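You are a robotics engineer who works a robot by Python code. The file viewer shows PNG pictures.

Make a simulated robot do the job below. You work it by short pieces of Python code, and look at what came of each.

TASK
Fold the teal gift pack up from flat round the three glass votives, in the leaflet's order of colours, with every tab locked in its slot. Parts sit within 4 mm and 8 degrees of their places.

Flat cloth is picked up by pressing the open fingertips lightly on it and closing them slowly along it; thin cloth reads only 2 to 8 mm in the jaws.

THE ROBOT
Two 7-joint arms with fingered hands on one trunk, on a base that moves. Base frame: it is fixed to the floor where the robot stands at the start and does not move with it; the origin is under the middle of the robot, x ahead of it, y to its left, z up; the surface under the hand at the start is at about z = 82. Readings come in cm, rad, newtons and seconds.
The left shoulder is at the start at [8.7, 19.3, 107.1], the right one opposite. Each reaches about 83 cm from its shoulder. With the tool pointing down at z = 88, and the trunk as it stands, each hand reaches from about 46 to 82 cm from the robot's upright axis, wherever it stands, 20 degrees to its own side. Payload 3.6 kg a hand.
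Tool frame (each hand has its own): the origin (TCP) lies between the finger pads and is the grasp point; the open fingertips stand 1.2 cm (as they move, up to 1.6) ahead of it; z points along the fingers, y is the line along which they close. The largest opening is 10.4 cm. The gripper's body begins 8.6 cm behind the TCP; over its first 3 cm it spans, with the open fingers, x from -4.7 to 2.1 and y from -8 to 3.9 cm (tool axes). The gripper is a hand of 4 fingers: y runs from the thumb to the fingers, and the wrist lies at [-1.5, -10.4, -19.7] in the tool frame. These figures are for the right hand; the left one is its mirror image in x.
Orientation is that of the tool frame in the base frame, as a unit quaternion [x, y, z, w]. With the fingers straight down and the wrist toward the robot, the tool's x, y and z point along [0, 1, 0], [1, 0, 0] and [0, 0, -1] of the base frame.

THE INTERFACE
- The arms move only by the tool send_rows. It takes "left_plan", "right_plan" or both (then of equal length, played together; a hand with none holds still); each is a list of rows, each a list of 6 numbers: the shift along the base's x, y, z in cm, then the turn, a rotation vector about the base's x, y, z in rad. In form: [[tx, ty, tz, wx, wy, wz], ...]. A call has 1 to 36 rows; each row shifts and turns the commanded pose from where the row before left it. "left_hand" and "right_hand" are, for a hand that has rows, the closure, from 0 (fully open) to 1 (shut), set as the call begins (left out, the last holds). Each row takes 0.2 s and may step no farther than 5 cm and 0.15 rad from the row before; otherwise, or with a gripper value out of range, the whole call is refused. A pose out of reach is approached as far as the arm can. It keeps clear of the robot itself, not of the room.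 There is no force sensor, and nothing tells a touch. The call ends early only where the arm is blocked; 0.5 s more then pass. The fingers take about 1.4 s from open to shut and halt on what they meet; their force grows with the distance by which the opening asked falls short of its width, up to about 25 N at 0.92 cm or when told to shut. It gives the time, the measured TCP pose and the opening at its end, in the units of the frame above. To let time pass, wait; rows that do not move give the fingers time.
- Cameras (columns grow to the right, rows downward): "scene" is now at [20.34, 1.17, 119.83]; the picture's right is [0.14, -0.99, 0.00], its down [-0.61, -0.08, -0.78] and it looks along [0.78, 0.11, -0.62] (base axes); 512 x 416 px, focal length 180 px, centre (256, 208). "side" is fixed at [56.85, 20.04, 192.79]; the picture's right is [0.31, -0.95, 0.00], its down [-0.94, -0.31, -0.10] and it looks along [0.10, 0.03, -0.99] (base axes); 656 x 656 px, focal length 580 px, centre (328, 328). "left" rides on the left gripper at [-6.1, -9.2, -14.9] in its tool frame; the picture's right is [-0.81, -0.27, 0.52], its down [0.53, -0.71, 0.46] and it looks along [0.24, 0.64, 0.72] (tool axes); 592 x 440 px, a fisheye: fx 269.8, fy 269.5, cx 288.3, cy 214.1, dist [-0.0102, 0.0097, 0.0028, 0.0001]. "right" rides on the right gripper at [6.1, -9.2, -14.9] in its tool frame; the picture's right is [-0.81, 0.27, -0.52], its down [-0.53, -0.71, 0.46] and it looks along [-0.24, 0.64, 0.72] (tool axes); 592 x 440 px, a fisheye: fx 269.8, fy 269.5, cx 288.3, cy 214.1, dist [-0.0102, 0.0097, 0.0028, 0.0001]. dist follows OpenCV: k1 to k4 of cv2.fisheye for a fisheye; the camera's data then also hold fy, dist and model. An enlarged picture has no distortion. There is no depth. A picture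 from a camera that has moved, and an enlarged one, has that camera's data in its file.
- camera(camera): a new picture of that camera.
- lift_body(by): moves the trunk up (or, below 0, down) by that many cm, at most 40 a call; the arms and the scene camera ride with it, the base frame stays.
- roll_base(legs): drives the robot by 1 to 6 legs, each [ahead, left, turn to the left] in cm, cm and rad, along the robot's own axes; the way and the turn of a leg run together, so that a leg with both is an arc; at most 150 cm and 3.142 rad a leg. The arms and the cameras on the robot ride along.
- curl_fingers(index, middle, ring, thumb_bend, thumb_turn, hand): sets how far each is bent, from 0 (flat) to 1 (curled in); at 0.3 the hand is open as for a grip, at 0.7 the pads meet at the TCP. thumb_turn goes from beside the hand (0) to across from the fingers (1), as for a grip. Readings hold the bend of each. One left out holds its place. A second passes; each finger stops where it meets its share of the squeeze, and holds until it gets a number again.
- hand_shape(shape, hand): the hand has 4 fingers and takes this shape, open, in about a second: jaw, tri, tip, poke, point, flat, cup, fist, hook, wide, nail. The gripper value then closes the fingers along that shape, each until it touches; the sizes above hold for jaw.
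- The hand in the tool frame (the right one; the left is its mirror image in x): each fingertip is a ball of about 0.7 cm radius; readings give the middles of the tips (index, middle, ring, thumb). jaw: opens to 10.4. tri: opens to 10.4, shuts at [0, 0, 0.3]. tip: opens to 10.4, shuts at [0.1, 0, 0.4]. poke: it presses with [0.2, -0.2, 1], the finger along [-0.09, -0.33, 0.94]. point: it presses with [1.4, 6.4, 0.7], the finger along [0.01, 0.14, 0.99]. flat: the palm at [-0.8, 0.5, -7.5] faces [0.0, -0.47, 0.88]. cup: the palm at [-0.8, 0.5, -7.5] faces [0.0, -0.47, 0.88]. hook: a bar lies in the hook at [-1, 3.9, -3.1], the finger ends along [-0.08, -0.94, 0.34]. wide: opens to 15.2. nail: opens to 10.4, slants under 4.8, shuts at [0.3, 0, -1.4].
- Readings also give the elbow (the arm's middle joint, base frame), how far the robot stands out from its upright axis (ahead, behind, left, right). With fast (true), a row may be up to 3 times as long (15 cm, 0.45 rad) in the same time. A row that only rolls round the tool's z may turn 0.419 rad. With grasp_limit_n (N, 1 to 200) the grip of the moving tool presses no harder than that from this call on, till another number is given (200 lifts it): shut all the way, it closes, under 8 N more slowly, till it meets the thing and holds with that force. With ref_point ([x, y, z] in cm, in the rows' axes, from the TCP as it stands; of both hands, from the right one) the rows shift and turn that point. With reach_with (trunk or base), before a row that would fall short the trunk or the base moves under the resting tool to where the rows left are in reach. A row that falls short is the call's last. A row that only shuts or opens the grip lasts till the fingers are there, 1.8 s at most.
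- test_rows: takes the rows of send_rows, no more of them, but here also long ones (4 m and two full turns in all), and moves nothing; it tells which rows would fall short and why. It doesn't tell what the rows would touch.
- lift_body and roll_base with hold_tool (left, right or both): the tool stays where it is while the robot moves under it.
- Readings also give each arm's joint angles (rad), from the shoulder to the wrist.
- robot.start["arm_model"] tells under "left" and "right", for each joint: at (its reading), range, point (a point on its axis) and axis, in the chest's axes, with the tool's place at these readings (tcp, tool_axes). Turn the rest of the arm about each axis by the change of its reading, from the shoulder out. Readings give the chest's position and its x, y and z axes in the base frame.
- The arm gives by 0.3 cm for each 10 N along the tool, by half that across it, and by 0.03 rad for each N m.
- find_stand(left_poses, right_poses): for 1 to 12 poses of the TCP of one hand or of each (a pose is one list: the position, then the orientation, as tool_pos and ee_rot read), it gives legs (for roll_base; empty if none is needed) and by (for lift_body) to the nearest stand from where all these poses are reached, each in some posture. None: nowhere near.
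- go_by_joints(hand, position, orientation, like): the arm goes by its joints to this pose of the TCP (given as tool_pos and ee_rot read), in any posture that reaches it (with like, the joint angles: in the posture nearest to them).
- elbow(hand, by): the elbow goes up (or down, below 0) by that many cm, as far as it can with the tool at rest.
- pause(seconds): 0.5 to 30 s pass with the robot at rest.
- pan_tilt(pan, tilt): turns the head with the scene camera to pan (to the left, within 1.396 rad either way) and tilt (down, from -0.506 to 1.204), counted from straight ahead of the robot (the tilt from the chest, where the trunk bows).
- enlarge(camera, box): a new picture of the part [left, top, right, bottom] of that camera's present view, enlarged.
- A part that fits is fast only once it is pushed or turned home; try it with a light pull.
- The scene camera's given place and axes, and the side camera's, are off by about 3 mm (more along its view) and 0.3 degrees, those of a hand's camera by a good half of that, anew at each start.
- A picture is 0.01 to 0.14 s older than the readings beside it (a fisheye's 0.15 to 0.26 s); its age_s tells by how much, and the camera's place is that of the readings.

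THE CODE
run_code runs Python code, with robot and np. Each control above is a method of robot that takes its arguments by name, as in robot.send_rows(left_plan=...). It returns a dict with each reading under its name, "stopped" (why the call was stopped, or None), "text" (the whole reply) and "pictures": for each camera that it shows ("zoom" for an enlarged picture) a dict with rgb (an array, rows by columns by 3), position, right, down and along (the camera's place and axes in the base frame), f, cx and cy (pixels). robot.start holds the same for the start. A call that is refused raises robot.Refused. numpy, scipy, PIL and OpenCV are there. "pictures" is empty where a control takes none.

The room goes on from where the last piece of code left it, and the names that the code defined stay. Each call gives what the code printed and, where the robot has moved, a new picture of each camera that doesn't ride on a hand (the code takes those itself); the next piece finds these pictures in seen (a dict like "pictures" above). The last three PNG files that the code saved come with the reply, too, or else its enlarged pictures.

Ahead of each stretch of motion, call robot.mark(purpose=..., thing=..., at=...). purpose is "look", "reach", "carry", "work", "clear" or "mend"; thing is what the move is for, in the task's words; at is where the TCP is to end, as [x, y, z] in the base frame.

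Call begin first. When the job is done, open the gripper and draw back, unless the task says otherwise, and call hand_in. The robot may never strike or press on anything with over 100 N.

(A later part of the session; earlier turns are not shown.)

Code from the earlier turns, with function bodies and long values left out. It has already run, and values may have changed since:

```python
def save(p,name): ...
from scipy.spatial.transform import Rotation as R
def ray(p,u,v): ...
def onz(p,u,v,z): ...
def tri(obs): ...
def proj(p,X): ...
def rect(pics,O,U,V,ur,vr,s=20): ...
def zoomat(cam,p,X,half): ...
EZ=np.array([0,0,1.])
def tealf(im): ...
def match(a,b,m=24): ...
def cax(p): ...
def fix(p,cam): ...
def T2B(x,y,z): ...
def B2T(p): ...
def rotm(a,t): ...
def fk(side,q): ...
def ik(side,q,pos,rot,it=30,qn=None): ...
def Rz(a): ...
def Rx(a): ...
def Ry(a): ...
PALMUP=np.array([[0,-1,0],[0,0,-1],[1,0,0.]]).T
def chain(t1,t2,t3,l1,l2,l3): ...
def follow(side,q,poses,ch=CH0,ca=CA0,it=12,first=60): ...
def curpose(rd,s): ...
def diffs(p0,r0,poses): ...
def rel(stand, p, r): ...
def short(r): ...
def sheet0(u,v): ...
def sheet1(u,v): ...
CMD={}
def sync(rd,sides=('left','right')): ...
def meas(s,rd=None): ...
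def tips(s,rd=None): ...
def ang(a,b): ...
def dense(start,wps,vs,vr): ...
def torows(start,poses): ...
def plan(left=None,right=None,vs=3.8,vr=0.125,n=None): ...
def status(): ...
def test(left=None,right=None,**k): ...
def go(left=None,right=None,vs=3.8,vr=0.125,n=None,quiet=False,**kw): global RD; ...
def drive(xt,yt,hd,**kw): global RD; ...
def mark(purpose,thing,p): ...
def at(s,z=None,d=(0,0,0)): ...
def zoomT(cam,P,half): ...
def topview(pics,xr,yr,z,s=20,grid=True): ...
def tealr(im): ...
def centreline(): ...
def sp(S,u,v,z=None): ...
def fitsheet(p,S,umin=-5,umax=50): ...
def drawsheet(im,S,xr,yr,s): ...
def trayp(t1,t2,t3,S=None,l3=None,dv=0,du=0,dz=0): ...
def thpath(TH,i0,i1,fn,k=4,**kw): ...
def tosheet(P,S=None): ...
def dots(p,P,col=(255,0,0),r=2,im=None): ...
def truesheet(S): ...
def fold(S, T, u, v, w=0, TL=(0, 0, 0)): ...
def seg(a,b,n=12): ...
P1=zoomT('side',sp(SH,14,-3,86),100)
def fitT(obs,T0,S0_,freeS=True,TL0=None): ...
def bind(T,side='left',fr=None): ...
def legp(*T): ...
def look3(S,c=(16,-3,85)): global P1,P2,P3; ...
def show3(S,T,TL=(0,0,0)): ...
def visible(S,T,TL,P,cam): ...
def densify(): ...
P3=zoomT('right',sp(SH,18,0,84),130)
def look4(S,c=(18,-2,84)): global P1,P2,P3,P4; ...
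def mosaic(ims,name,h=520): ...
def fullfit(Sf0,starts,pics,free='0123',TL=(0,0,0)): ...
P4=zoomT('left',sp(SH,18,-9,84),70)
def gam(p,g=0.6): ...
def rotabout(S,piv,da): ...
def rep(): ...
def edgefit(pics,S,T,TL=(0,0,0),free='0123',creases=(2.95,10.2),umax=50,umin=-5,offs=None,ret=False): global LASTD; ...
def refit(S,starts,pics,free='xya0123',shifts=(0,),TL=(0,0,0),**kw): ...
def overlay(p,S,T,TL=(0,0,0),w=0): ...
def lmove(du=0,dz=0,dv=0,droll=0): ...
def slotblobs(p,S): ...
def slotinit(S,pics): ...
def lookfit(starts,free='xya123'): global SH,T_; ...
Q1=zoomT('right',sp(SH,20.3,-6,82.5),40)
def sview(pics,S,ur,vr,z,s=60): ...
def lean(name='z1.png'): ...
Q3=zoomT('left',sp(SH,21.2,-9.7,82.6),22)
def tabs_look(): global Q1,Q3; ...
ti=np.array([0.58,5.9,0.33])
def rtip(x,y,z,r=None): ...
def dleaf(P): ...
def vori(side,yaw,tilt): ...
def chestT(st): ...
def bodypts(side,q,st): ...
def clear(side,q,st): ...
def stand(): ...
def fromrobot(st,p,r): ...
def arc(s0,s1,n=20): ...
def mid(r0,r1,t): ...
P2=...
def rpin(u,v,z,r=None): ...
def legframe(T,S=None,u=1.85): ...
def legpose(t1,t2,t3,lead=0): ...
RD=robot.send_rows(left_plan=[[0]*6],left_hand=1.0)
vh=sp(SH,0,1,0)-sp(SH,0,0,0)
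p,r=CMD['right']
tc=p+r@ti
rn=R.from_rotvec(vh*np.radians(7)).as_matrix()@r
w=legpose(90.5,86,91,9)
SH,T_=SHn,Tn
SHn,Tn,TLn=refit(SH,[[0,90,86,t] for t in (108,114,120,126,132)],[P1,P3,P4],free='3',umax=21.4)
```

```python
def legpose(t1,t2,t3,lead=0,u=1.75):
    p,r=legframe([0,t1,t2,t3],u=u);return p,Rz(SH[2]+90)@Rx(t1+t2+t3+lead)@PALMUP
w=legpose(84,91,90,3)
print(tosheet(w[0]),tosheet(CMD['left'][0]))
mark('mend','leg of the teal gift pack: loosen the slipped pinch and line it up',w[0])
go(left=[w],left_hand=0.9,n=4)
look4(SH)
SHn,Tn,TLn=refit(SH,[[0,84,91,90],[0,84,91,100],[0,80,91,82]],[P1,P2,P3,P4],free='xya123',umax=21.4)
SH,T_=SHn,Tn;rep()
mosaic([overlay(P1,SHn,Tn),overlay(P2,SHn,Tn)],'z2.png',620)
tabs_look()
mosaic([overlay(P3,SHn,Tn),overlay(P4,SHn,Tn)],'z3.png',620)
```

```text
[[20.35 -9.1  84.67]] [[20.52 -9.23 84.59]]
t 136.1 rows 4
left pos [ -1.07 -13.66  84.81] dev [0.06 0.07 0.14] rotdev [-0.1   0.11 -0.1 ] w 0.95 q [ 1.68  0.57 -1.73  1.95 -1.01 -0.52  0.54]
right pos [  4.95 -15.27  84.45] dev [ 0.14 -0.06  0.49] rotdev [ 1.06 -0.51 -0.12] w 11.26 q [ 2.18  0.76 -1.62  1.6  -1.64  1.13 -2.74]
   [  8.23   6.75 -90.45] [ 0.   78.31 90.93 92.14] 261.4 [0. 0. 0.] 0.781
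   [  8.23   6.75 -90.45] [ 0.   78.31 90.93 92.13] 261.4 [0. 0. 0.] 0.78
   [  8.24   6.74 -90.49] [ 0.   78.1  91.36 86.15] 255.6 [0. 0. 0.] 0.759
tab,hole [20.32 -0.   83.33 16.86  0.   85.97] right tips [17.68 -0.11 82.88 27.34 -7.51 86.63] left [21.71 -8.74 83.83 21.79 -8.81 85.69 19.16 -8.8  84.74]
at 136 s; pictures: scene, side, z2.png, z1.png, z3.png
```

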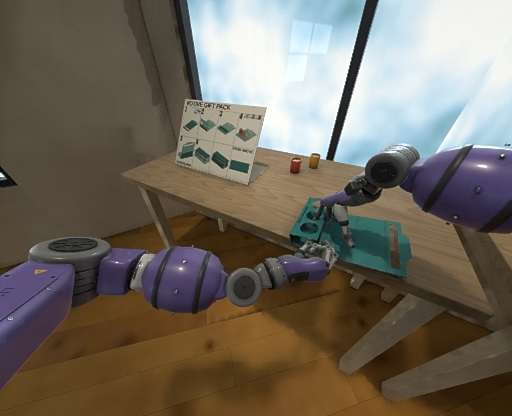

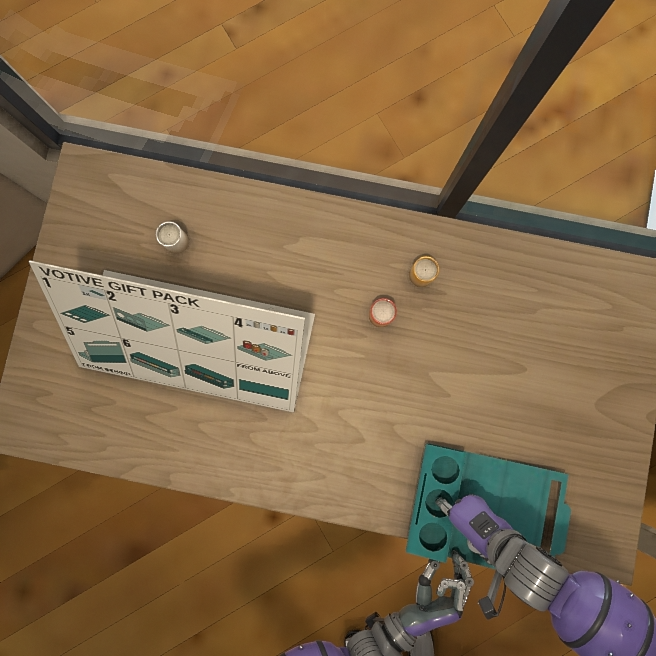

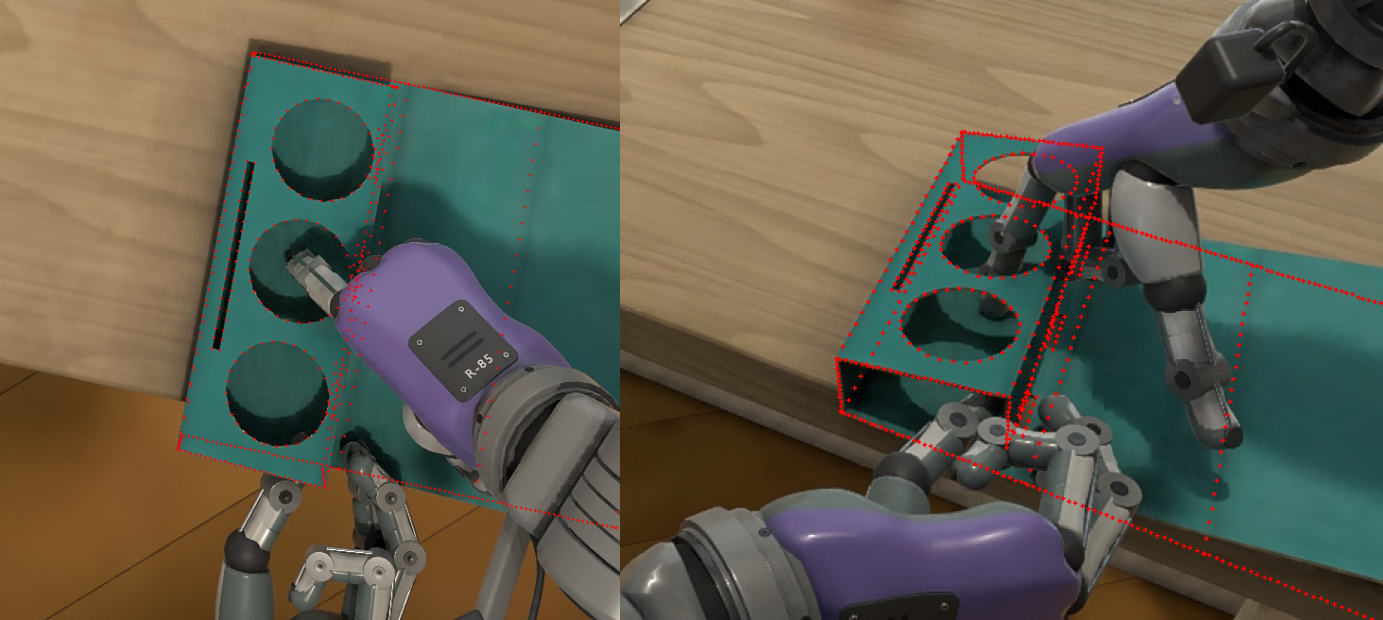

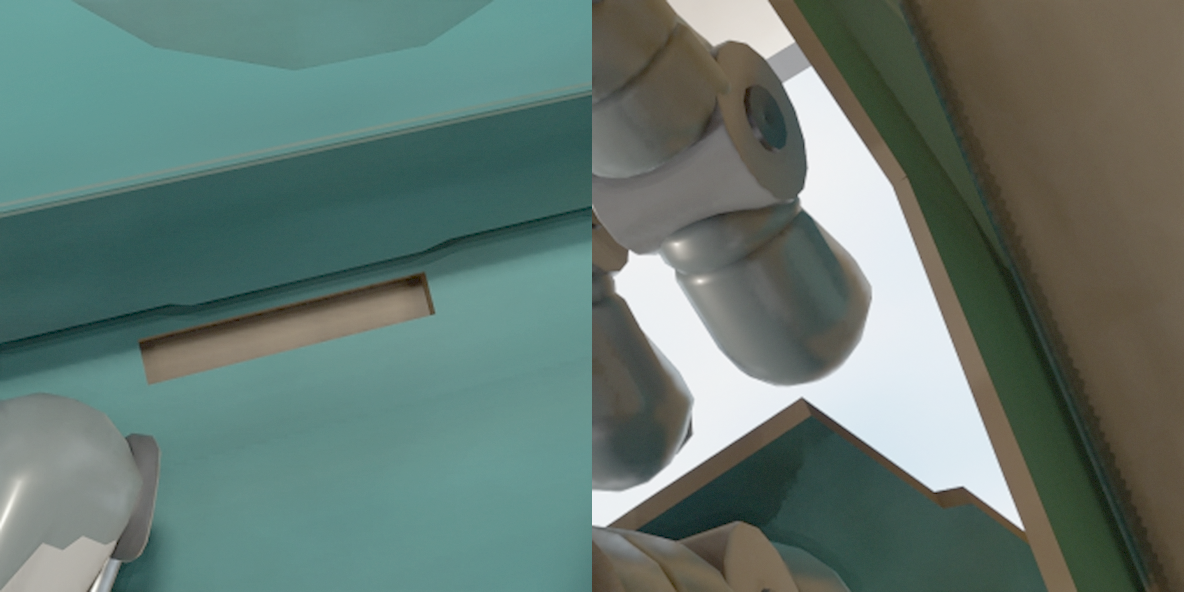

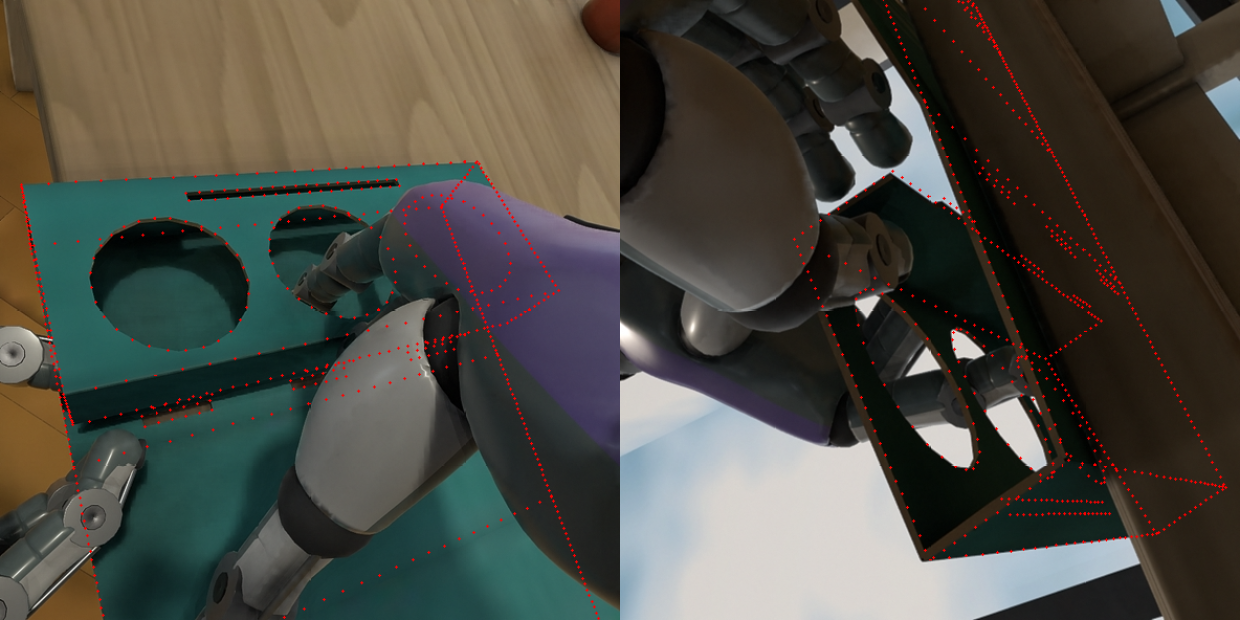

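```python
w=legpose(78.3,91,92,2,u=1.75)
go(left=[w],n=2,quiet=True)
RD=robot.send_rows(left_plan=[[0]*6],left_hand=1.0)
w=legpose(92,85,90,4,u=1.75)
mark('mend','leg tabs of the teal gift pack: bring them square over their slots',w[0])
go(left=[w+(0.35,)],vr=0.07)
look4(SH)
SHn,Tn,TLn=refit(SH,[[0,90,87,t] for t in (82,90,98,106)],[P1,P2,P3,P4],free='xya123',umax=21.4)
SH,T_=SHn,Tn;rep()
mosaic([overlay(P1,SHn,Tn),overlay(P2,SHn,Tn)],'z2.png',620)
tabs_look()
mosaic([overlay(P3,SHn,Tn),overlay(P4,SHn,Tn)],'z3.png',620)
print(RD['left_fingertips'])
```

```text
t 139.5 rows 5
left pos [ -0.87 -13.78  84.56] dev [0.16 0.16 0.13] rotdev [ 0.04 -0.22  0.03] w 0.02 q [ 1.71  0.56 -1.76  1.95 -0.93 -0.54  0.44]
right pos [  4.96 -15.25  84.45] dev [ 0.15 -0.04  0.49] rotdev [ 1.06 -0.51 -0.12] w 11.3 q [ 2.18  0.76 -1.62  1.6  -1.64  1.13 -2.74]
   [  8.25   6.76 -90.55] [ 0.   91.9  86.2  97.89] 276.0 [0. 0. 0.] 0.792
   [  8.25   6.71 -90.55] [ 0.   90.86 86.78 99.21] 276.9 [0. 0. 0.] 0.79
   [  8.27   6.73 -90.62] [ 0.   91.4  86.73 91.05] 269.2 [0. 0. 0.] 0.772
tab,hole [20.36  0.   82.26 17.67 -0.   85.39] right tips [17.58 -0.09 82.79 27.34 -7.46 86.63] left [20.9  -8.53 83.52 21.15 -8.6  85.33 19.97 -8.71 84.65]
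[[-1.04, 0.29, 0.39], [0.78, 0.51, 0.32], [2.48, -0.4, -6.47], [0.08, -0.66, 0.21]]
at 140 s; pictures: scene, side, z2.png, z1.png, z3.png
```

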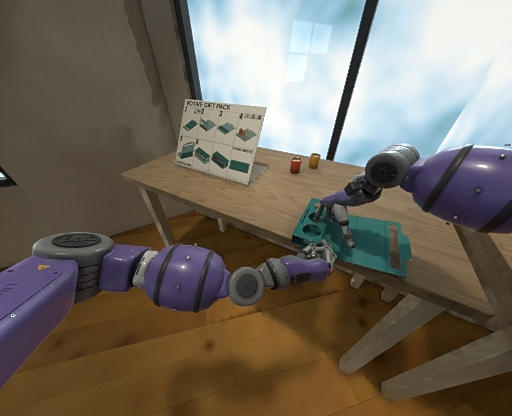

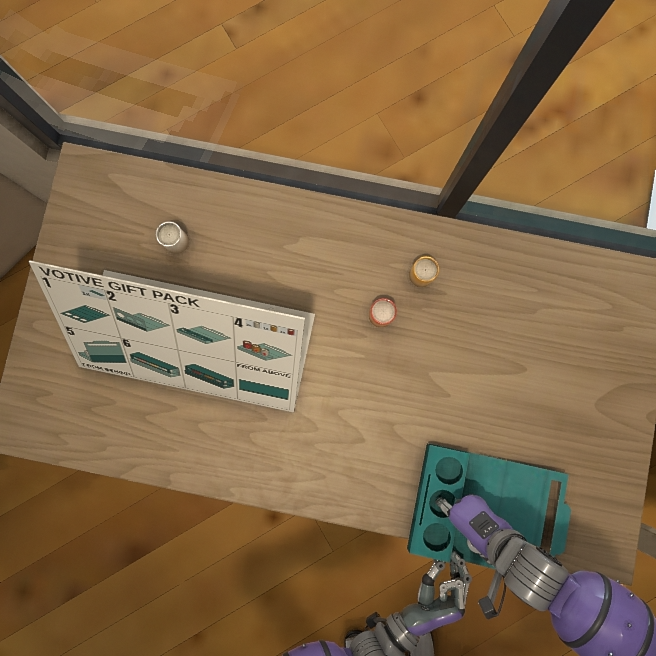

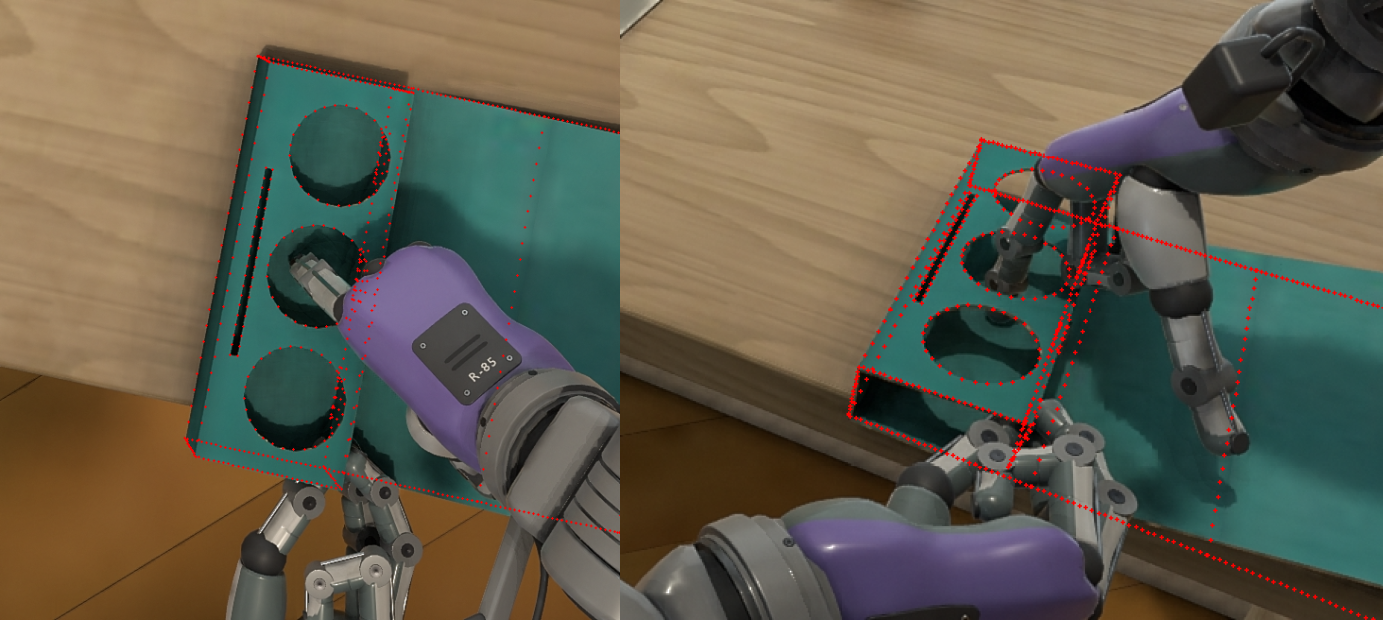

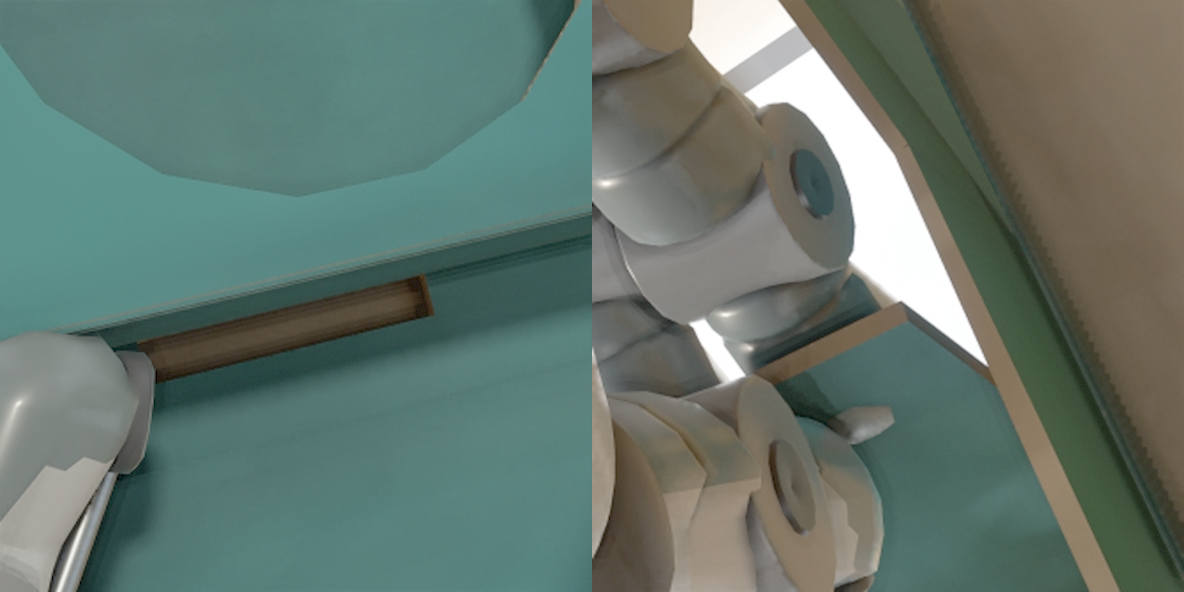

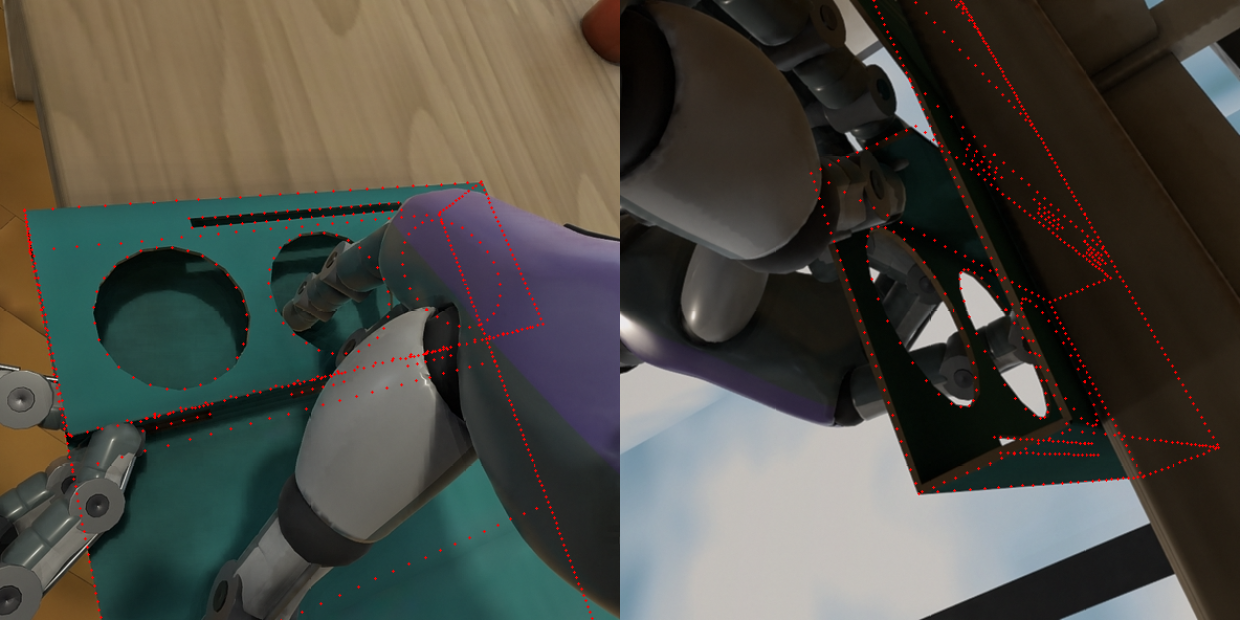

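```python
def onv(p,x,y,v=-9.78,S=None,sc=None):
    S=SH if S is None else S
    k=1 if sc is None else p['rgb'].shape[0]/sc
    o,d=ray(p,x*k,y*k);o=tosheet(B2T(o),S)[0];dd=tosheet(B2T(T2B(*sp(S,0,0,0))+d),S)[0]
    return o+dd*(v-o[1])/dd[1]
print(Q3['rgb'].shape,Q1['rgb'].shape)
for n_,(x,y) in dict(crease=(901,151),legtip=(904,311),legup=(770,372),floor=(1100,590)).items(): print(n_,onv(Q3,x-592,y,sc=592))
k=Q1['rgb'].shape[0]/592
for n_,(x,y) in dict(slotL=(425,276),slotR=(433,315)).items(): print(n_,tosheet(B2T(onz(Q1,x*k,y*k,82.2))))
print(tosheet(B2T(Q1['position'])),tosheet(B2T(Q3['position'])))
```

```text
(592, 592, 3) (592, 592, 3)
crease [21.63 -9.78 82.03]
legtip [20.37 -9.78 82.53]
legup [20.54 -9.78 83.71]
floor [17.73 -9.78 82.05]
slotL [[20.38 -4.9  82.2 ]]
slotR [[20.73 -4.91 82.2 ]]
[[ 22.69 -10.33 101.52]] [[ 11.72 -23.64  78.5 ]]
at 140 s; pictures: none, as the robot has not moved
```

```python
def seatlook(starts=((90,87,88),(90,87,96))):
    global SH,T_
    look4(SH)
    SHn,Tn,TLn=refit(SH,[[0]+list(s) for s in starts],[P1,P2,P3,P4],free='xya123',umax=21.4)
    SH,T_=SHn,Tn;rep()
    mosaic([gam(P1),gam(P2)],'z2.png',620)
    tabs_look()
w=lmove(du=0.14,dz=-0.05,droll=-9)
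go(left=[w],n=3)
seatlook()
```

```text
t 140.9 rows 3
left pos [ -0.87 -14.17  84.46] dev [ 0.17 -0.09  0.08] rotdev [ 0.04  0.02 -0.04] w 0.02 q [ 1.59  0.56 -1.66  1.91 -1.15 -0.51  0.68]
right pos [  4.96 -15.26  84.45] dev [ 0.15 -0.05  0.49] rotdev [ 1.06 -0.51 -0.12] w 11.3 q [ 2.17  0.76 -1.62  1.6  -1.64  1.13 -2.74]
   [  8.27   6.69 -90.56] [ 0.   90.15 86.94 87.64] 264.7 [0. 0. 0.] 0.804
   [  8.26   6.72 -90.54] [ 0.   90.89 86.6  98.35] 275.8 [0. 0. 0.] 0.786
tab,hole [20.9  -0.   82.38 17.57 -0.   85.46] right tips [17.52 -0.11 82.79 27.29 -7.48 86.63] left [21.44 -8.51 83.66 21.35 -8.61 85.3  20.23 -8.75 84.52]
at 141 s; pictures: scene, side, z2.png, z1.png
```

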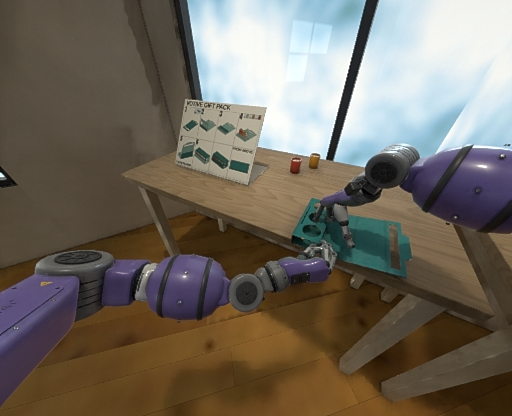

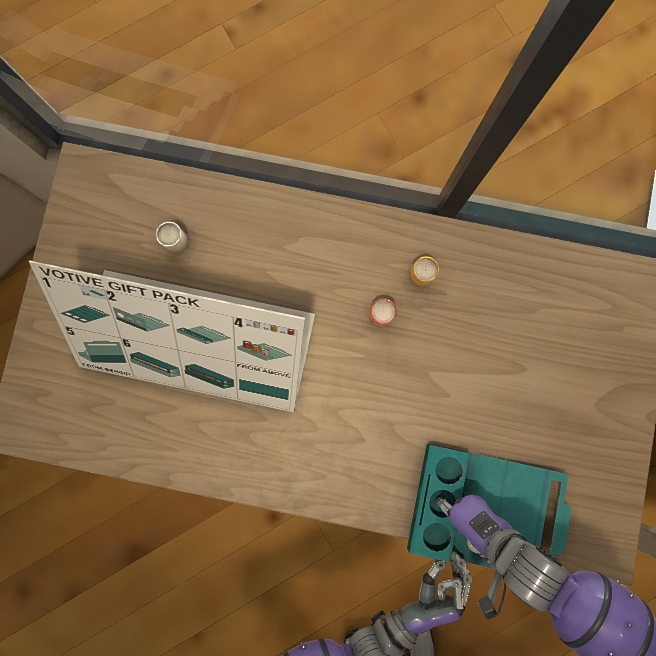

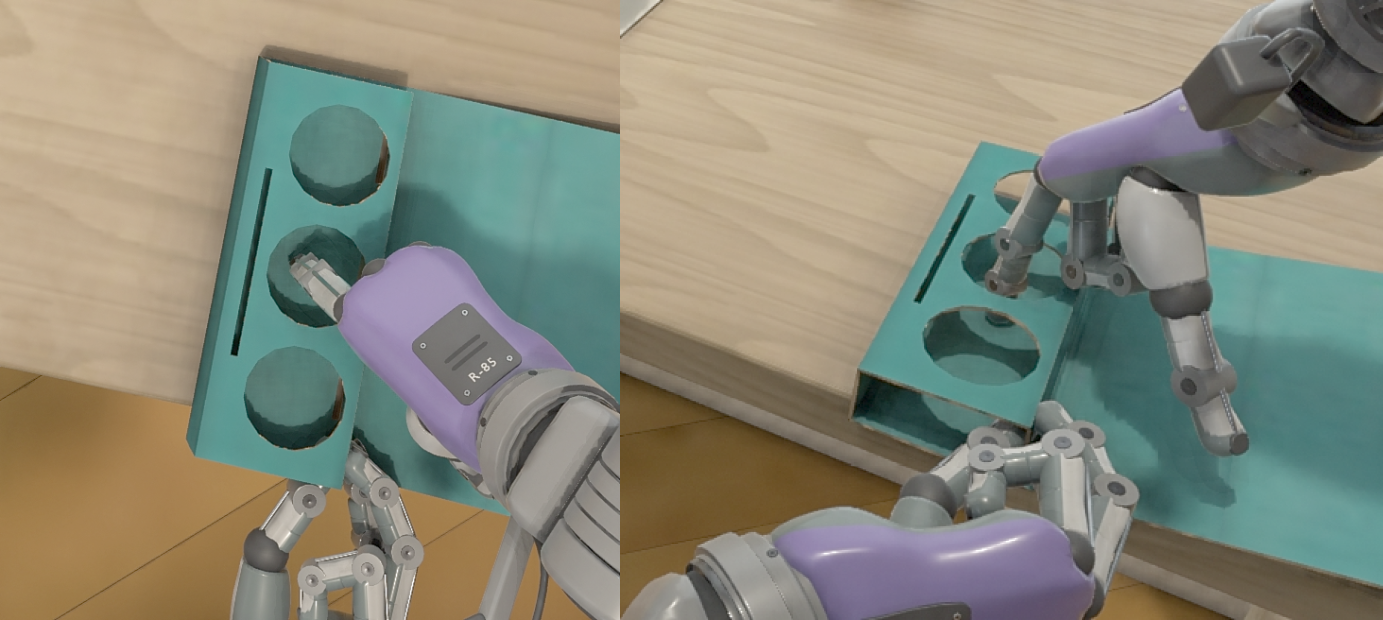

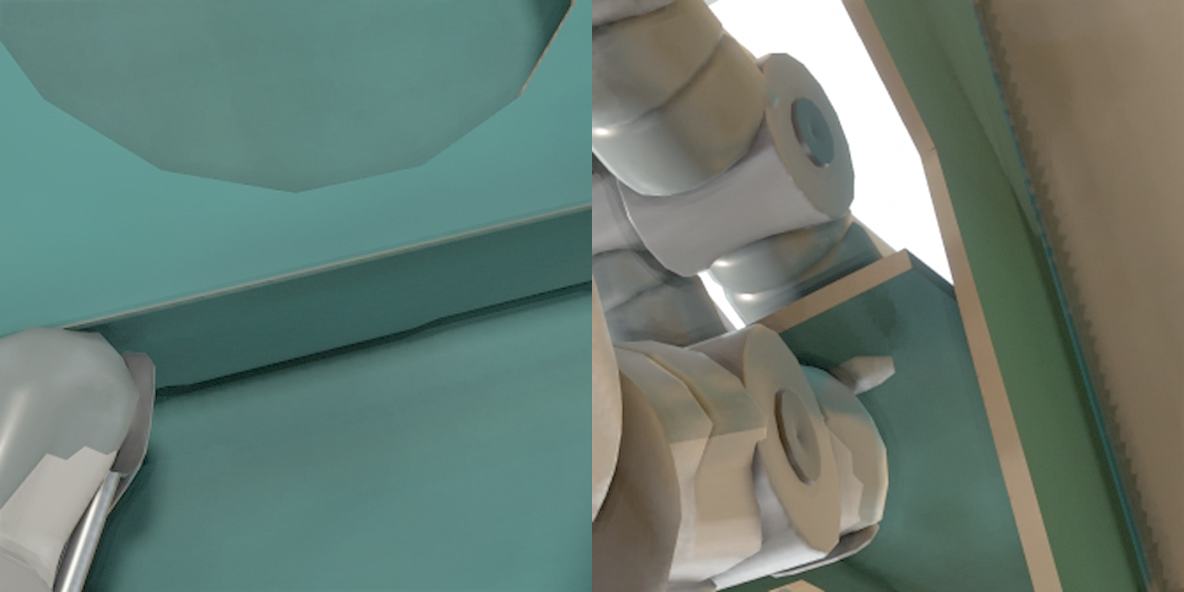

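```python
for n_,(x,y) in dict(crease=(932,151),legtip=(909,259),legup=(770,322),floor=(1047,590)).items(): print(n_,onv(Q3,x-592,y,sc=592))
for n_,(x,y) in dict(tab=(400,333),tab2=(220,380)).items(): print(n_,tosheet(B2T(onz(Q1,x,y,82.33))))
print(tosheet(B2T(onz(Q1,400,254,85.6))))
```

```text
crease [21.53 -9.78 81.93]
legtip [20.75 -9.78 82.32]
legup [20.73 -9.78 83.55]
floor [18.02 -9.78 81.92]
tab [[20.83 -5.31 82.33]]
tab2 [[20.85 -6.91 82.33]]
[[20.58 -6.03 85.6 ]]
at 141 s; pictures: none, as the robot has not moved
```

```python
w=lmove(du=0,dz=-0.2,droll=2.2)
mark('mend','leg tabs of the teal gift pack: drop them into their slots',w[0])
go(left=[w],n=3)
seatlook()
```

```text
t 141.6 rows 3
left pos [ -0.87 -13.98  84.29] dev [0.17 0.1  0.11] rotdev [-0.62 -0.14 -0.12] w 0.02 q [ 1.6   0.56 -1.67  1.91 -1.12 -0.5   0.64]
right pos [  4.96 -15.25  84.45] dev [ 0.15 -0.04  0.49] rotdev [ 1.06 -0.51 -0.12] w 11.3 q [ 2.17  0.76 -1.62  1.6  -1.64  1.13 -2.74]
   [  8.26   6.71 -90.53] [ 0.   90.71 86.86 87.74] 265.3 [0. 0. 0.] 0.801
   [  8.25   6.72 -90.52] [ 0.   91.09 86.83 98.26] 276.2 [0. 0. 0.] 0.79
tab,hole [20.9   0.   82.32 17.61 -0.   85.43] right tips [17.53 -0.11 82.79 27.29 -7.49 86.63] left [21.24 -8.51 83.48 21.19 -8.62 85.12 20.09 -8.72 84.21]
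at 142 s; pictures: scene, side, z2.png, z1.png
```

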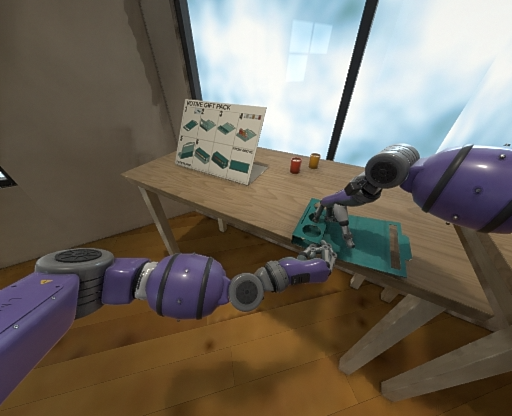

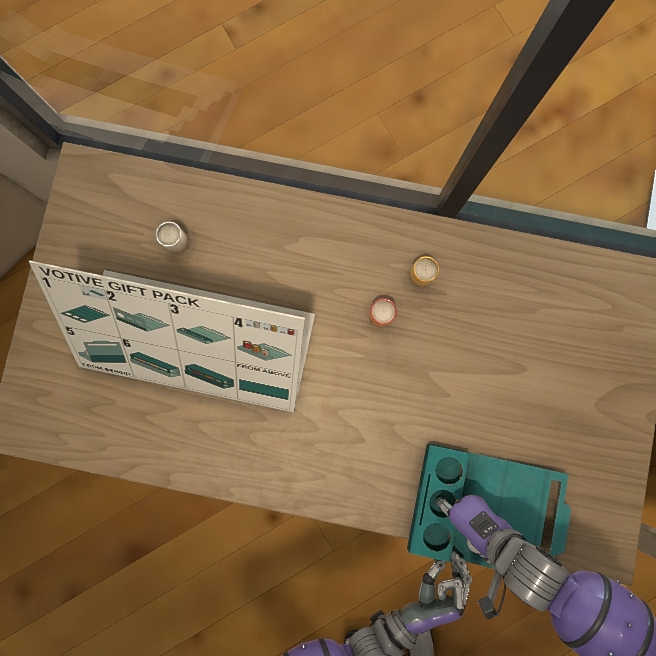

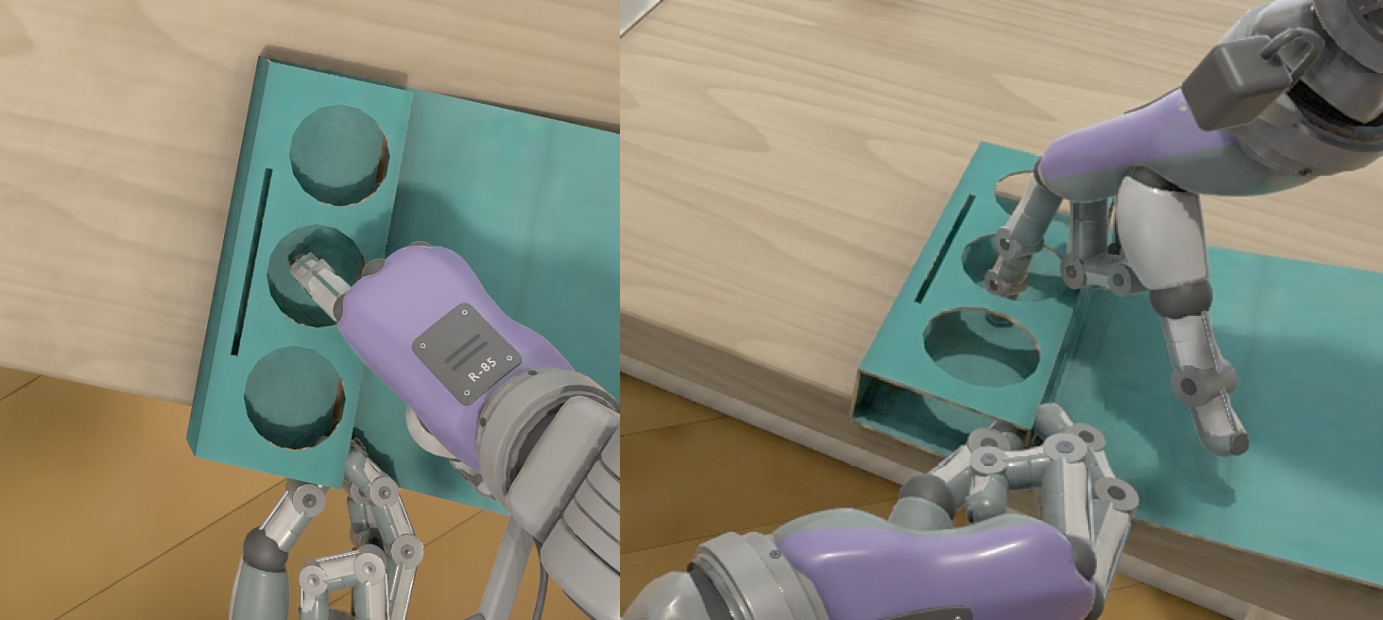

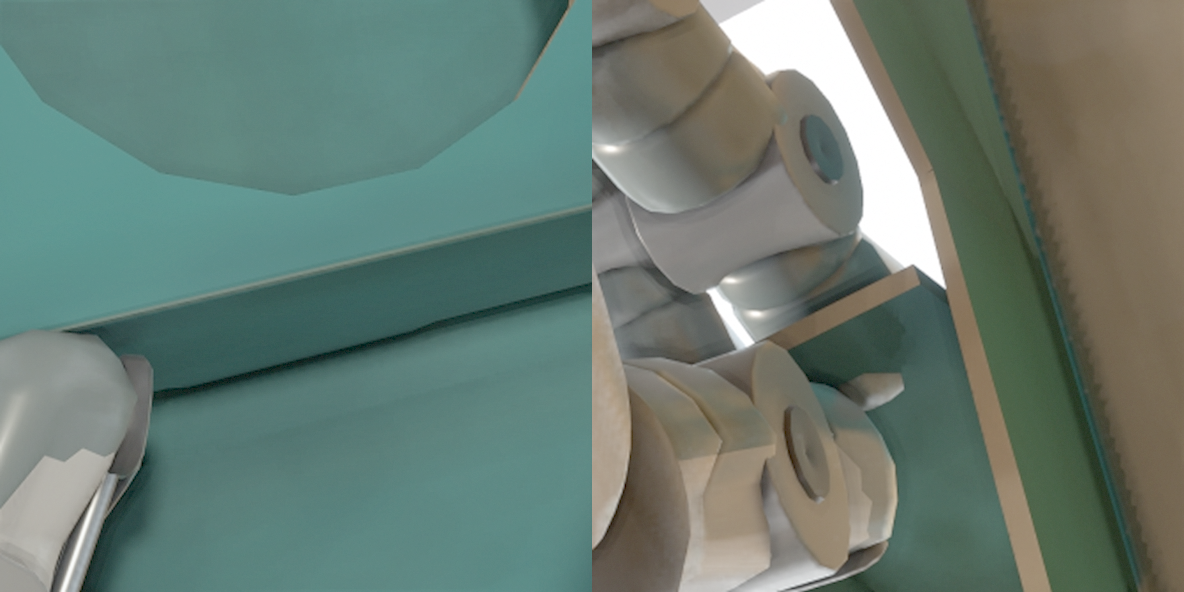

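```python
w=lmove(du=0,dz=0.17,droll=1.0)
go(left=[w],n=2)
seatlook()
```

```text
t 142.3 rows 2
left pos [ -0.98 -14.21  84.36] dev [ 0.06 -0.14  0.01] rotdev [-0.31  0.02 -0.29] w 0.02 q [ 1.62  0.56 -1.68  1.92 -1.08 -0.5   0.6 ]
right pos [  4.95 -15.25  84.45] dev [ 0.14 -0.04  0.49] rotdev [ 1.06 -0.51 -0.12] w 11.26 q [ 2.17  0.76 -1.62  1.6  -1.64  1.13 -2.74]
   [  8.26   6.7  -90.52] [ 0.   92.41 84.63 89.06] 266.1 [0. 0. 0.] 0.796
   [  8.24   6.7  -90.52] [ 0.   92.57 86.06 97.97] 276.6 [0. 0. 0.] 0.787
tab,hole [20.94 -0.   82.38 17.7  -0.   85.47] right tips [17.64 -0.14 82.86 27.27 -7.5  86.63] left [21.45 -8.63 83.54 21.35 -8.74 85.24 20.32 -8.82 84.3 ]
at 142 s; pictures: scene, side, z2.png, z1.png
```

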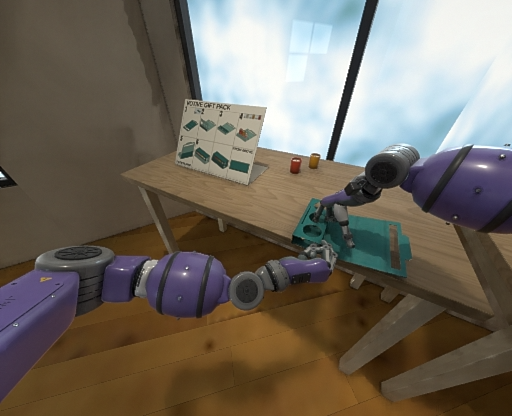

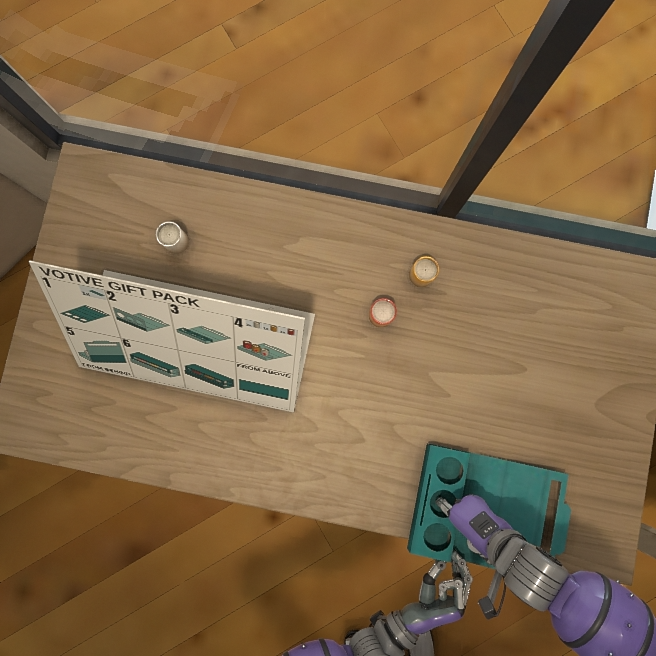

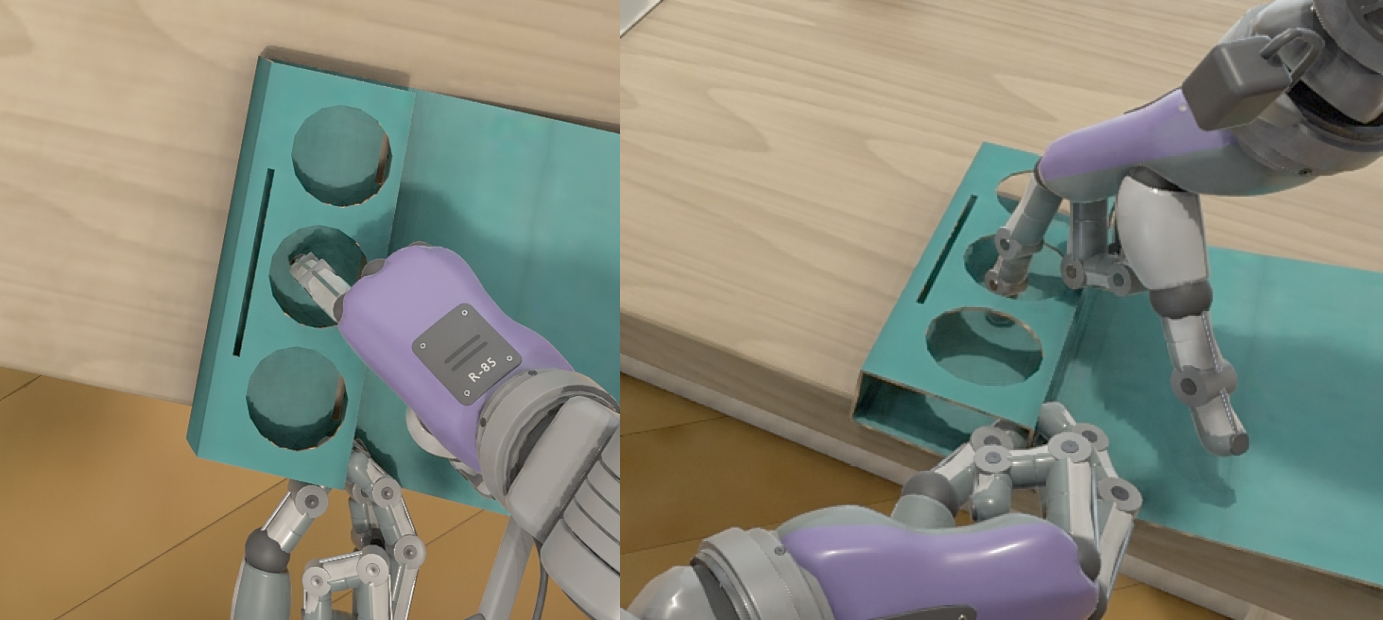

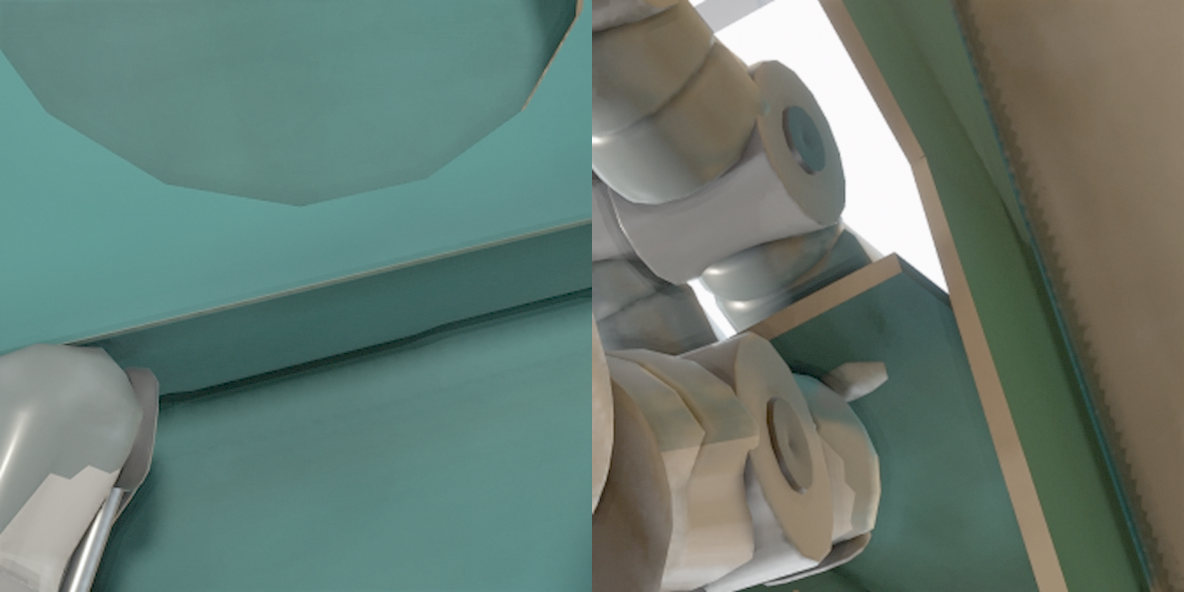

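```python
w=lmove(du=-0.15,dz=0.0,droll=2.0)
go(left=[w],n=2)
seatlook()
for n_,(x,y) in dict(slotR=(433,315)).items(): print(n_,tosheet(B2T(onz(Q1,x,y,82.2))))
```

```text
t 143.1 rows 2
left pos [ -0.87 -14.03  84.41] dev [ 0.16 -0.1   0.06] rotdev [-0.29 -0.07  0.11] w 0.02 q [ 1.64  0.56 -1.71  1.93 -1.03 -0.52  0.55]
right pos [  4.95 -15.26  84.45] dev [ 0.14 -0.05  0.49] rotdev [ 1.06 -0.51 -0.12] w 11.26 q [ 2.17  0.76 -1.62  1.6  -1.64  1.13 -2.74]
   [  8.26   6.71 -90.55] [ 0.   89.46 87.36 89.88] 266.7 [0. 0. 0.] 0.789
   [  8.27   6.69 -90.58] [ 0.   88.96 88.13 92.24] 269.3 [0. 0. 0.] 0.787
tab,hole [20.75 -0.   82.41 17.53 -0.   85.48] right tips [17.48 -0.25 82.87 27.3  -7.49 86.63] left [21.24 -8.52 83.57 21.33 -8.63 85.26 20.14 -8.72 84.37]
slotR [[20.75 -4.95 82.2 ]]
at 143 s; pictures: scene, side, z2.png, z1.png
```

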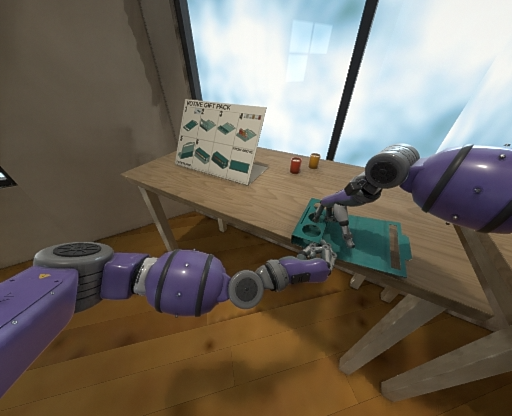

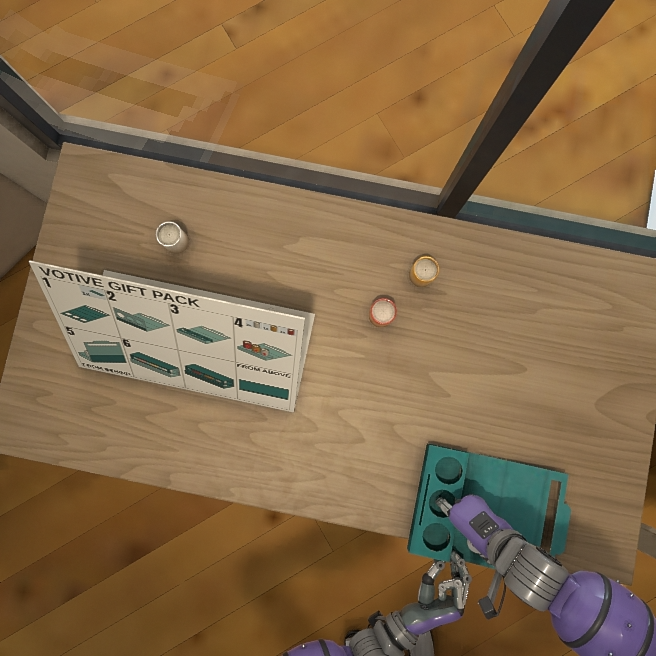

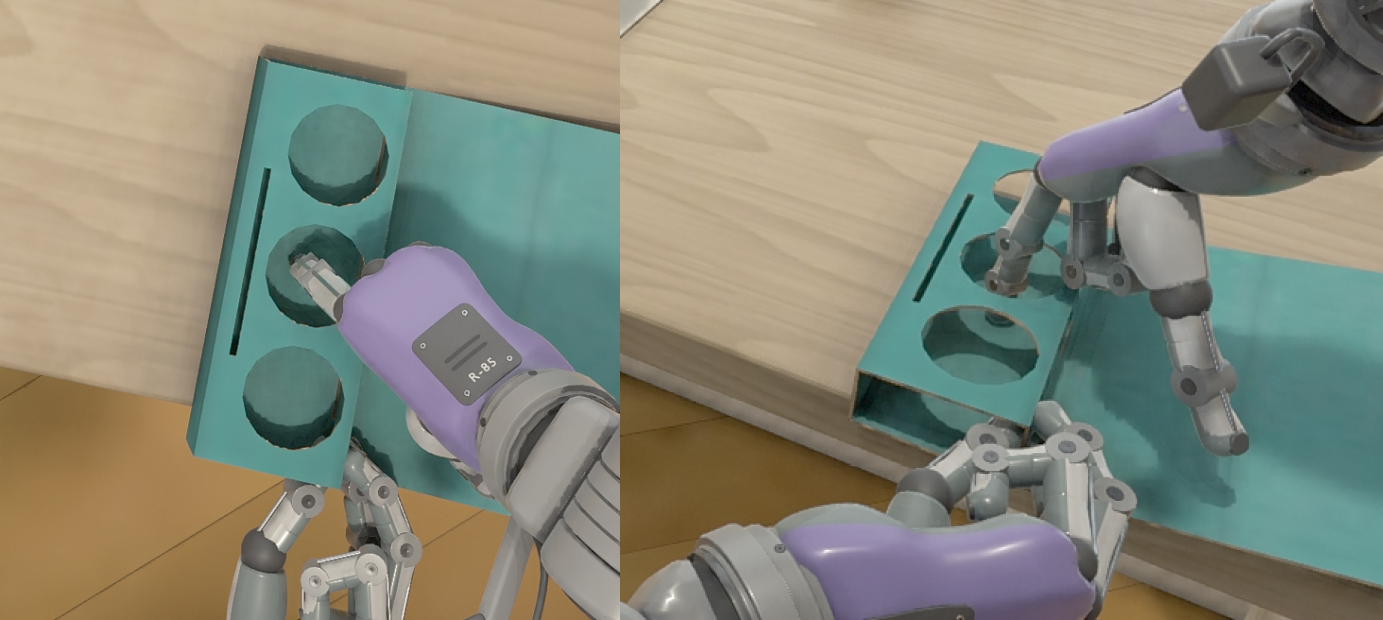

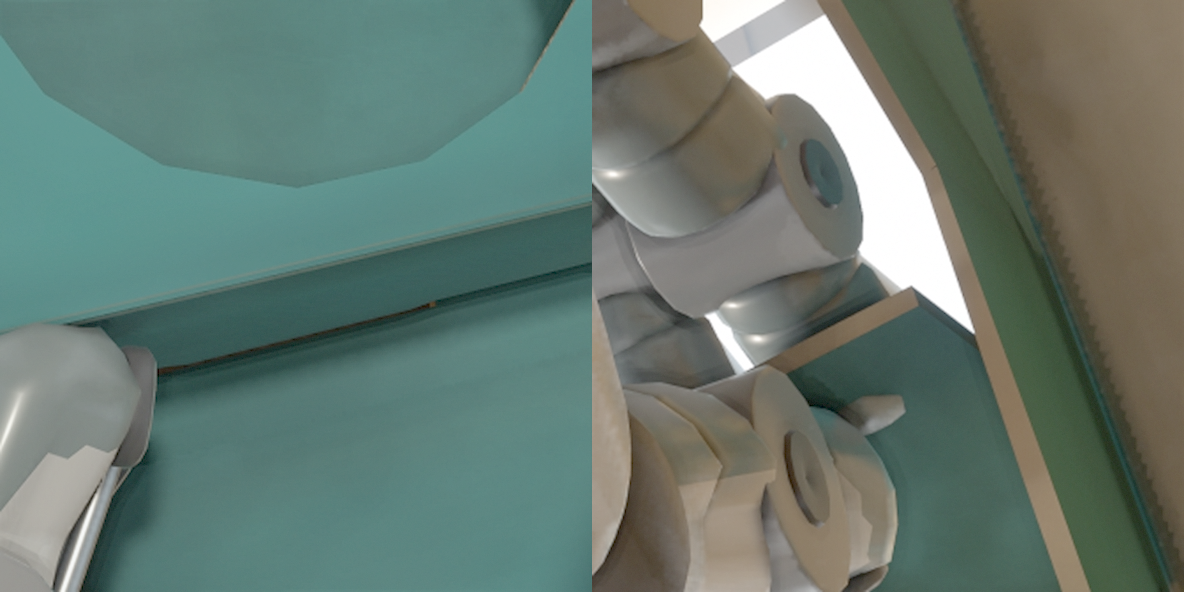

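```python
w=lmove(du=0.12,dz=-0.36,droll=0)
go(left=[w],n=3)
seatlook()
```

```text
t 144.0 rows 3
left pos [ -0.95 -13.94  84.17] dev [0.08 0.1  0.18] rotdev [-0.21 -0.16  0.19] w 0.02 q [ 1.64  0.56 -1.7   1.92 -1.04 -0.52  0.55]
right pos [  4.95 -15.26  84.45] dev [ 0.14 -0.05  0.49] rotdev [ 1.06 -0.51 -0.12] w 11.26 q [ 2.17  0.76 -1.62  1.6  -1.64  1.13 -2.74]
   [  8.25   6.7  -90.53] [ 0.   91.67 88.17 96.28] 276.1 [0. 0. 0.] 0.801
   [  8.26   6.71 -90.55] [ 0.   91.63 88.24 89.44] 269.3 [0. 0. 0.] 0.785
tab,hole [20.34  0.   82.04 17.66  0.   85.26] right tips [17.47 -0.24 82.87 27.29 -7.49 86.63] left [21.15 -8.59 83.33 21.25 -8.7  85.02 20.   -8.75 84.22]
at 144 s; pictures: scene, side, z2.png, z1.png
```

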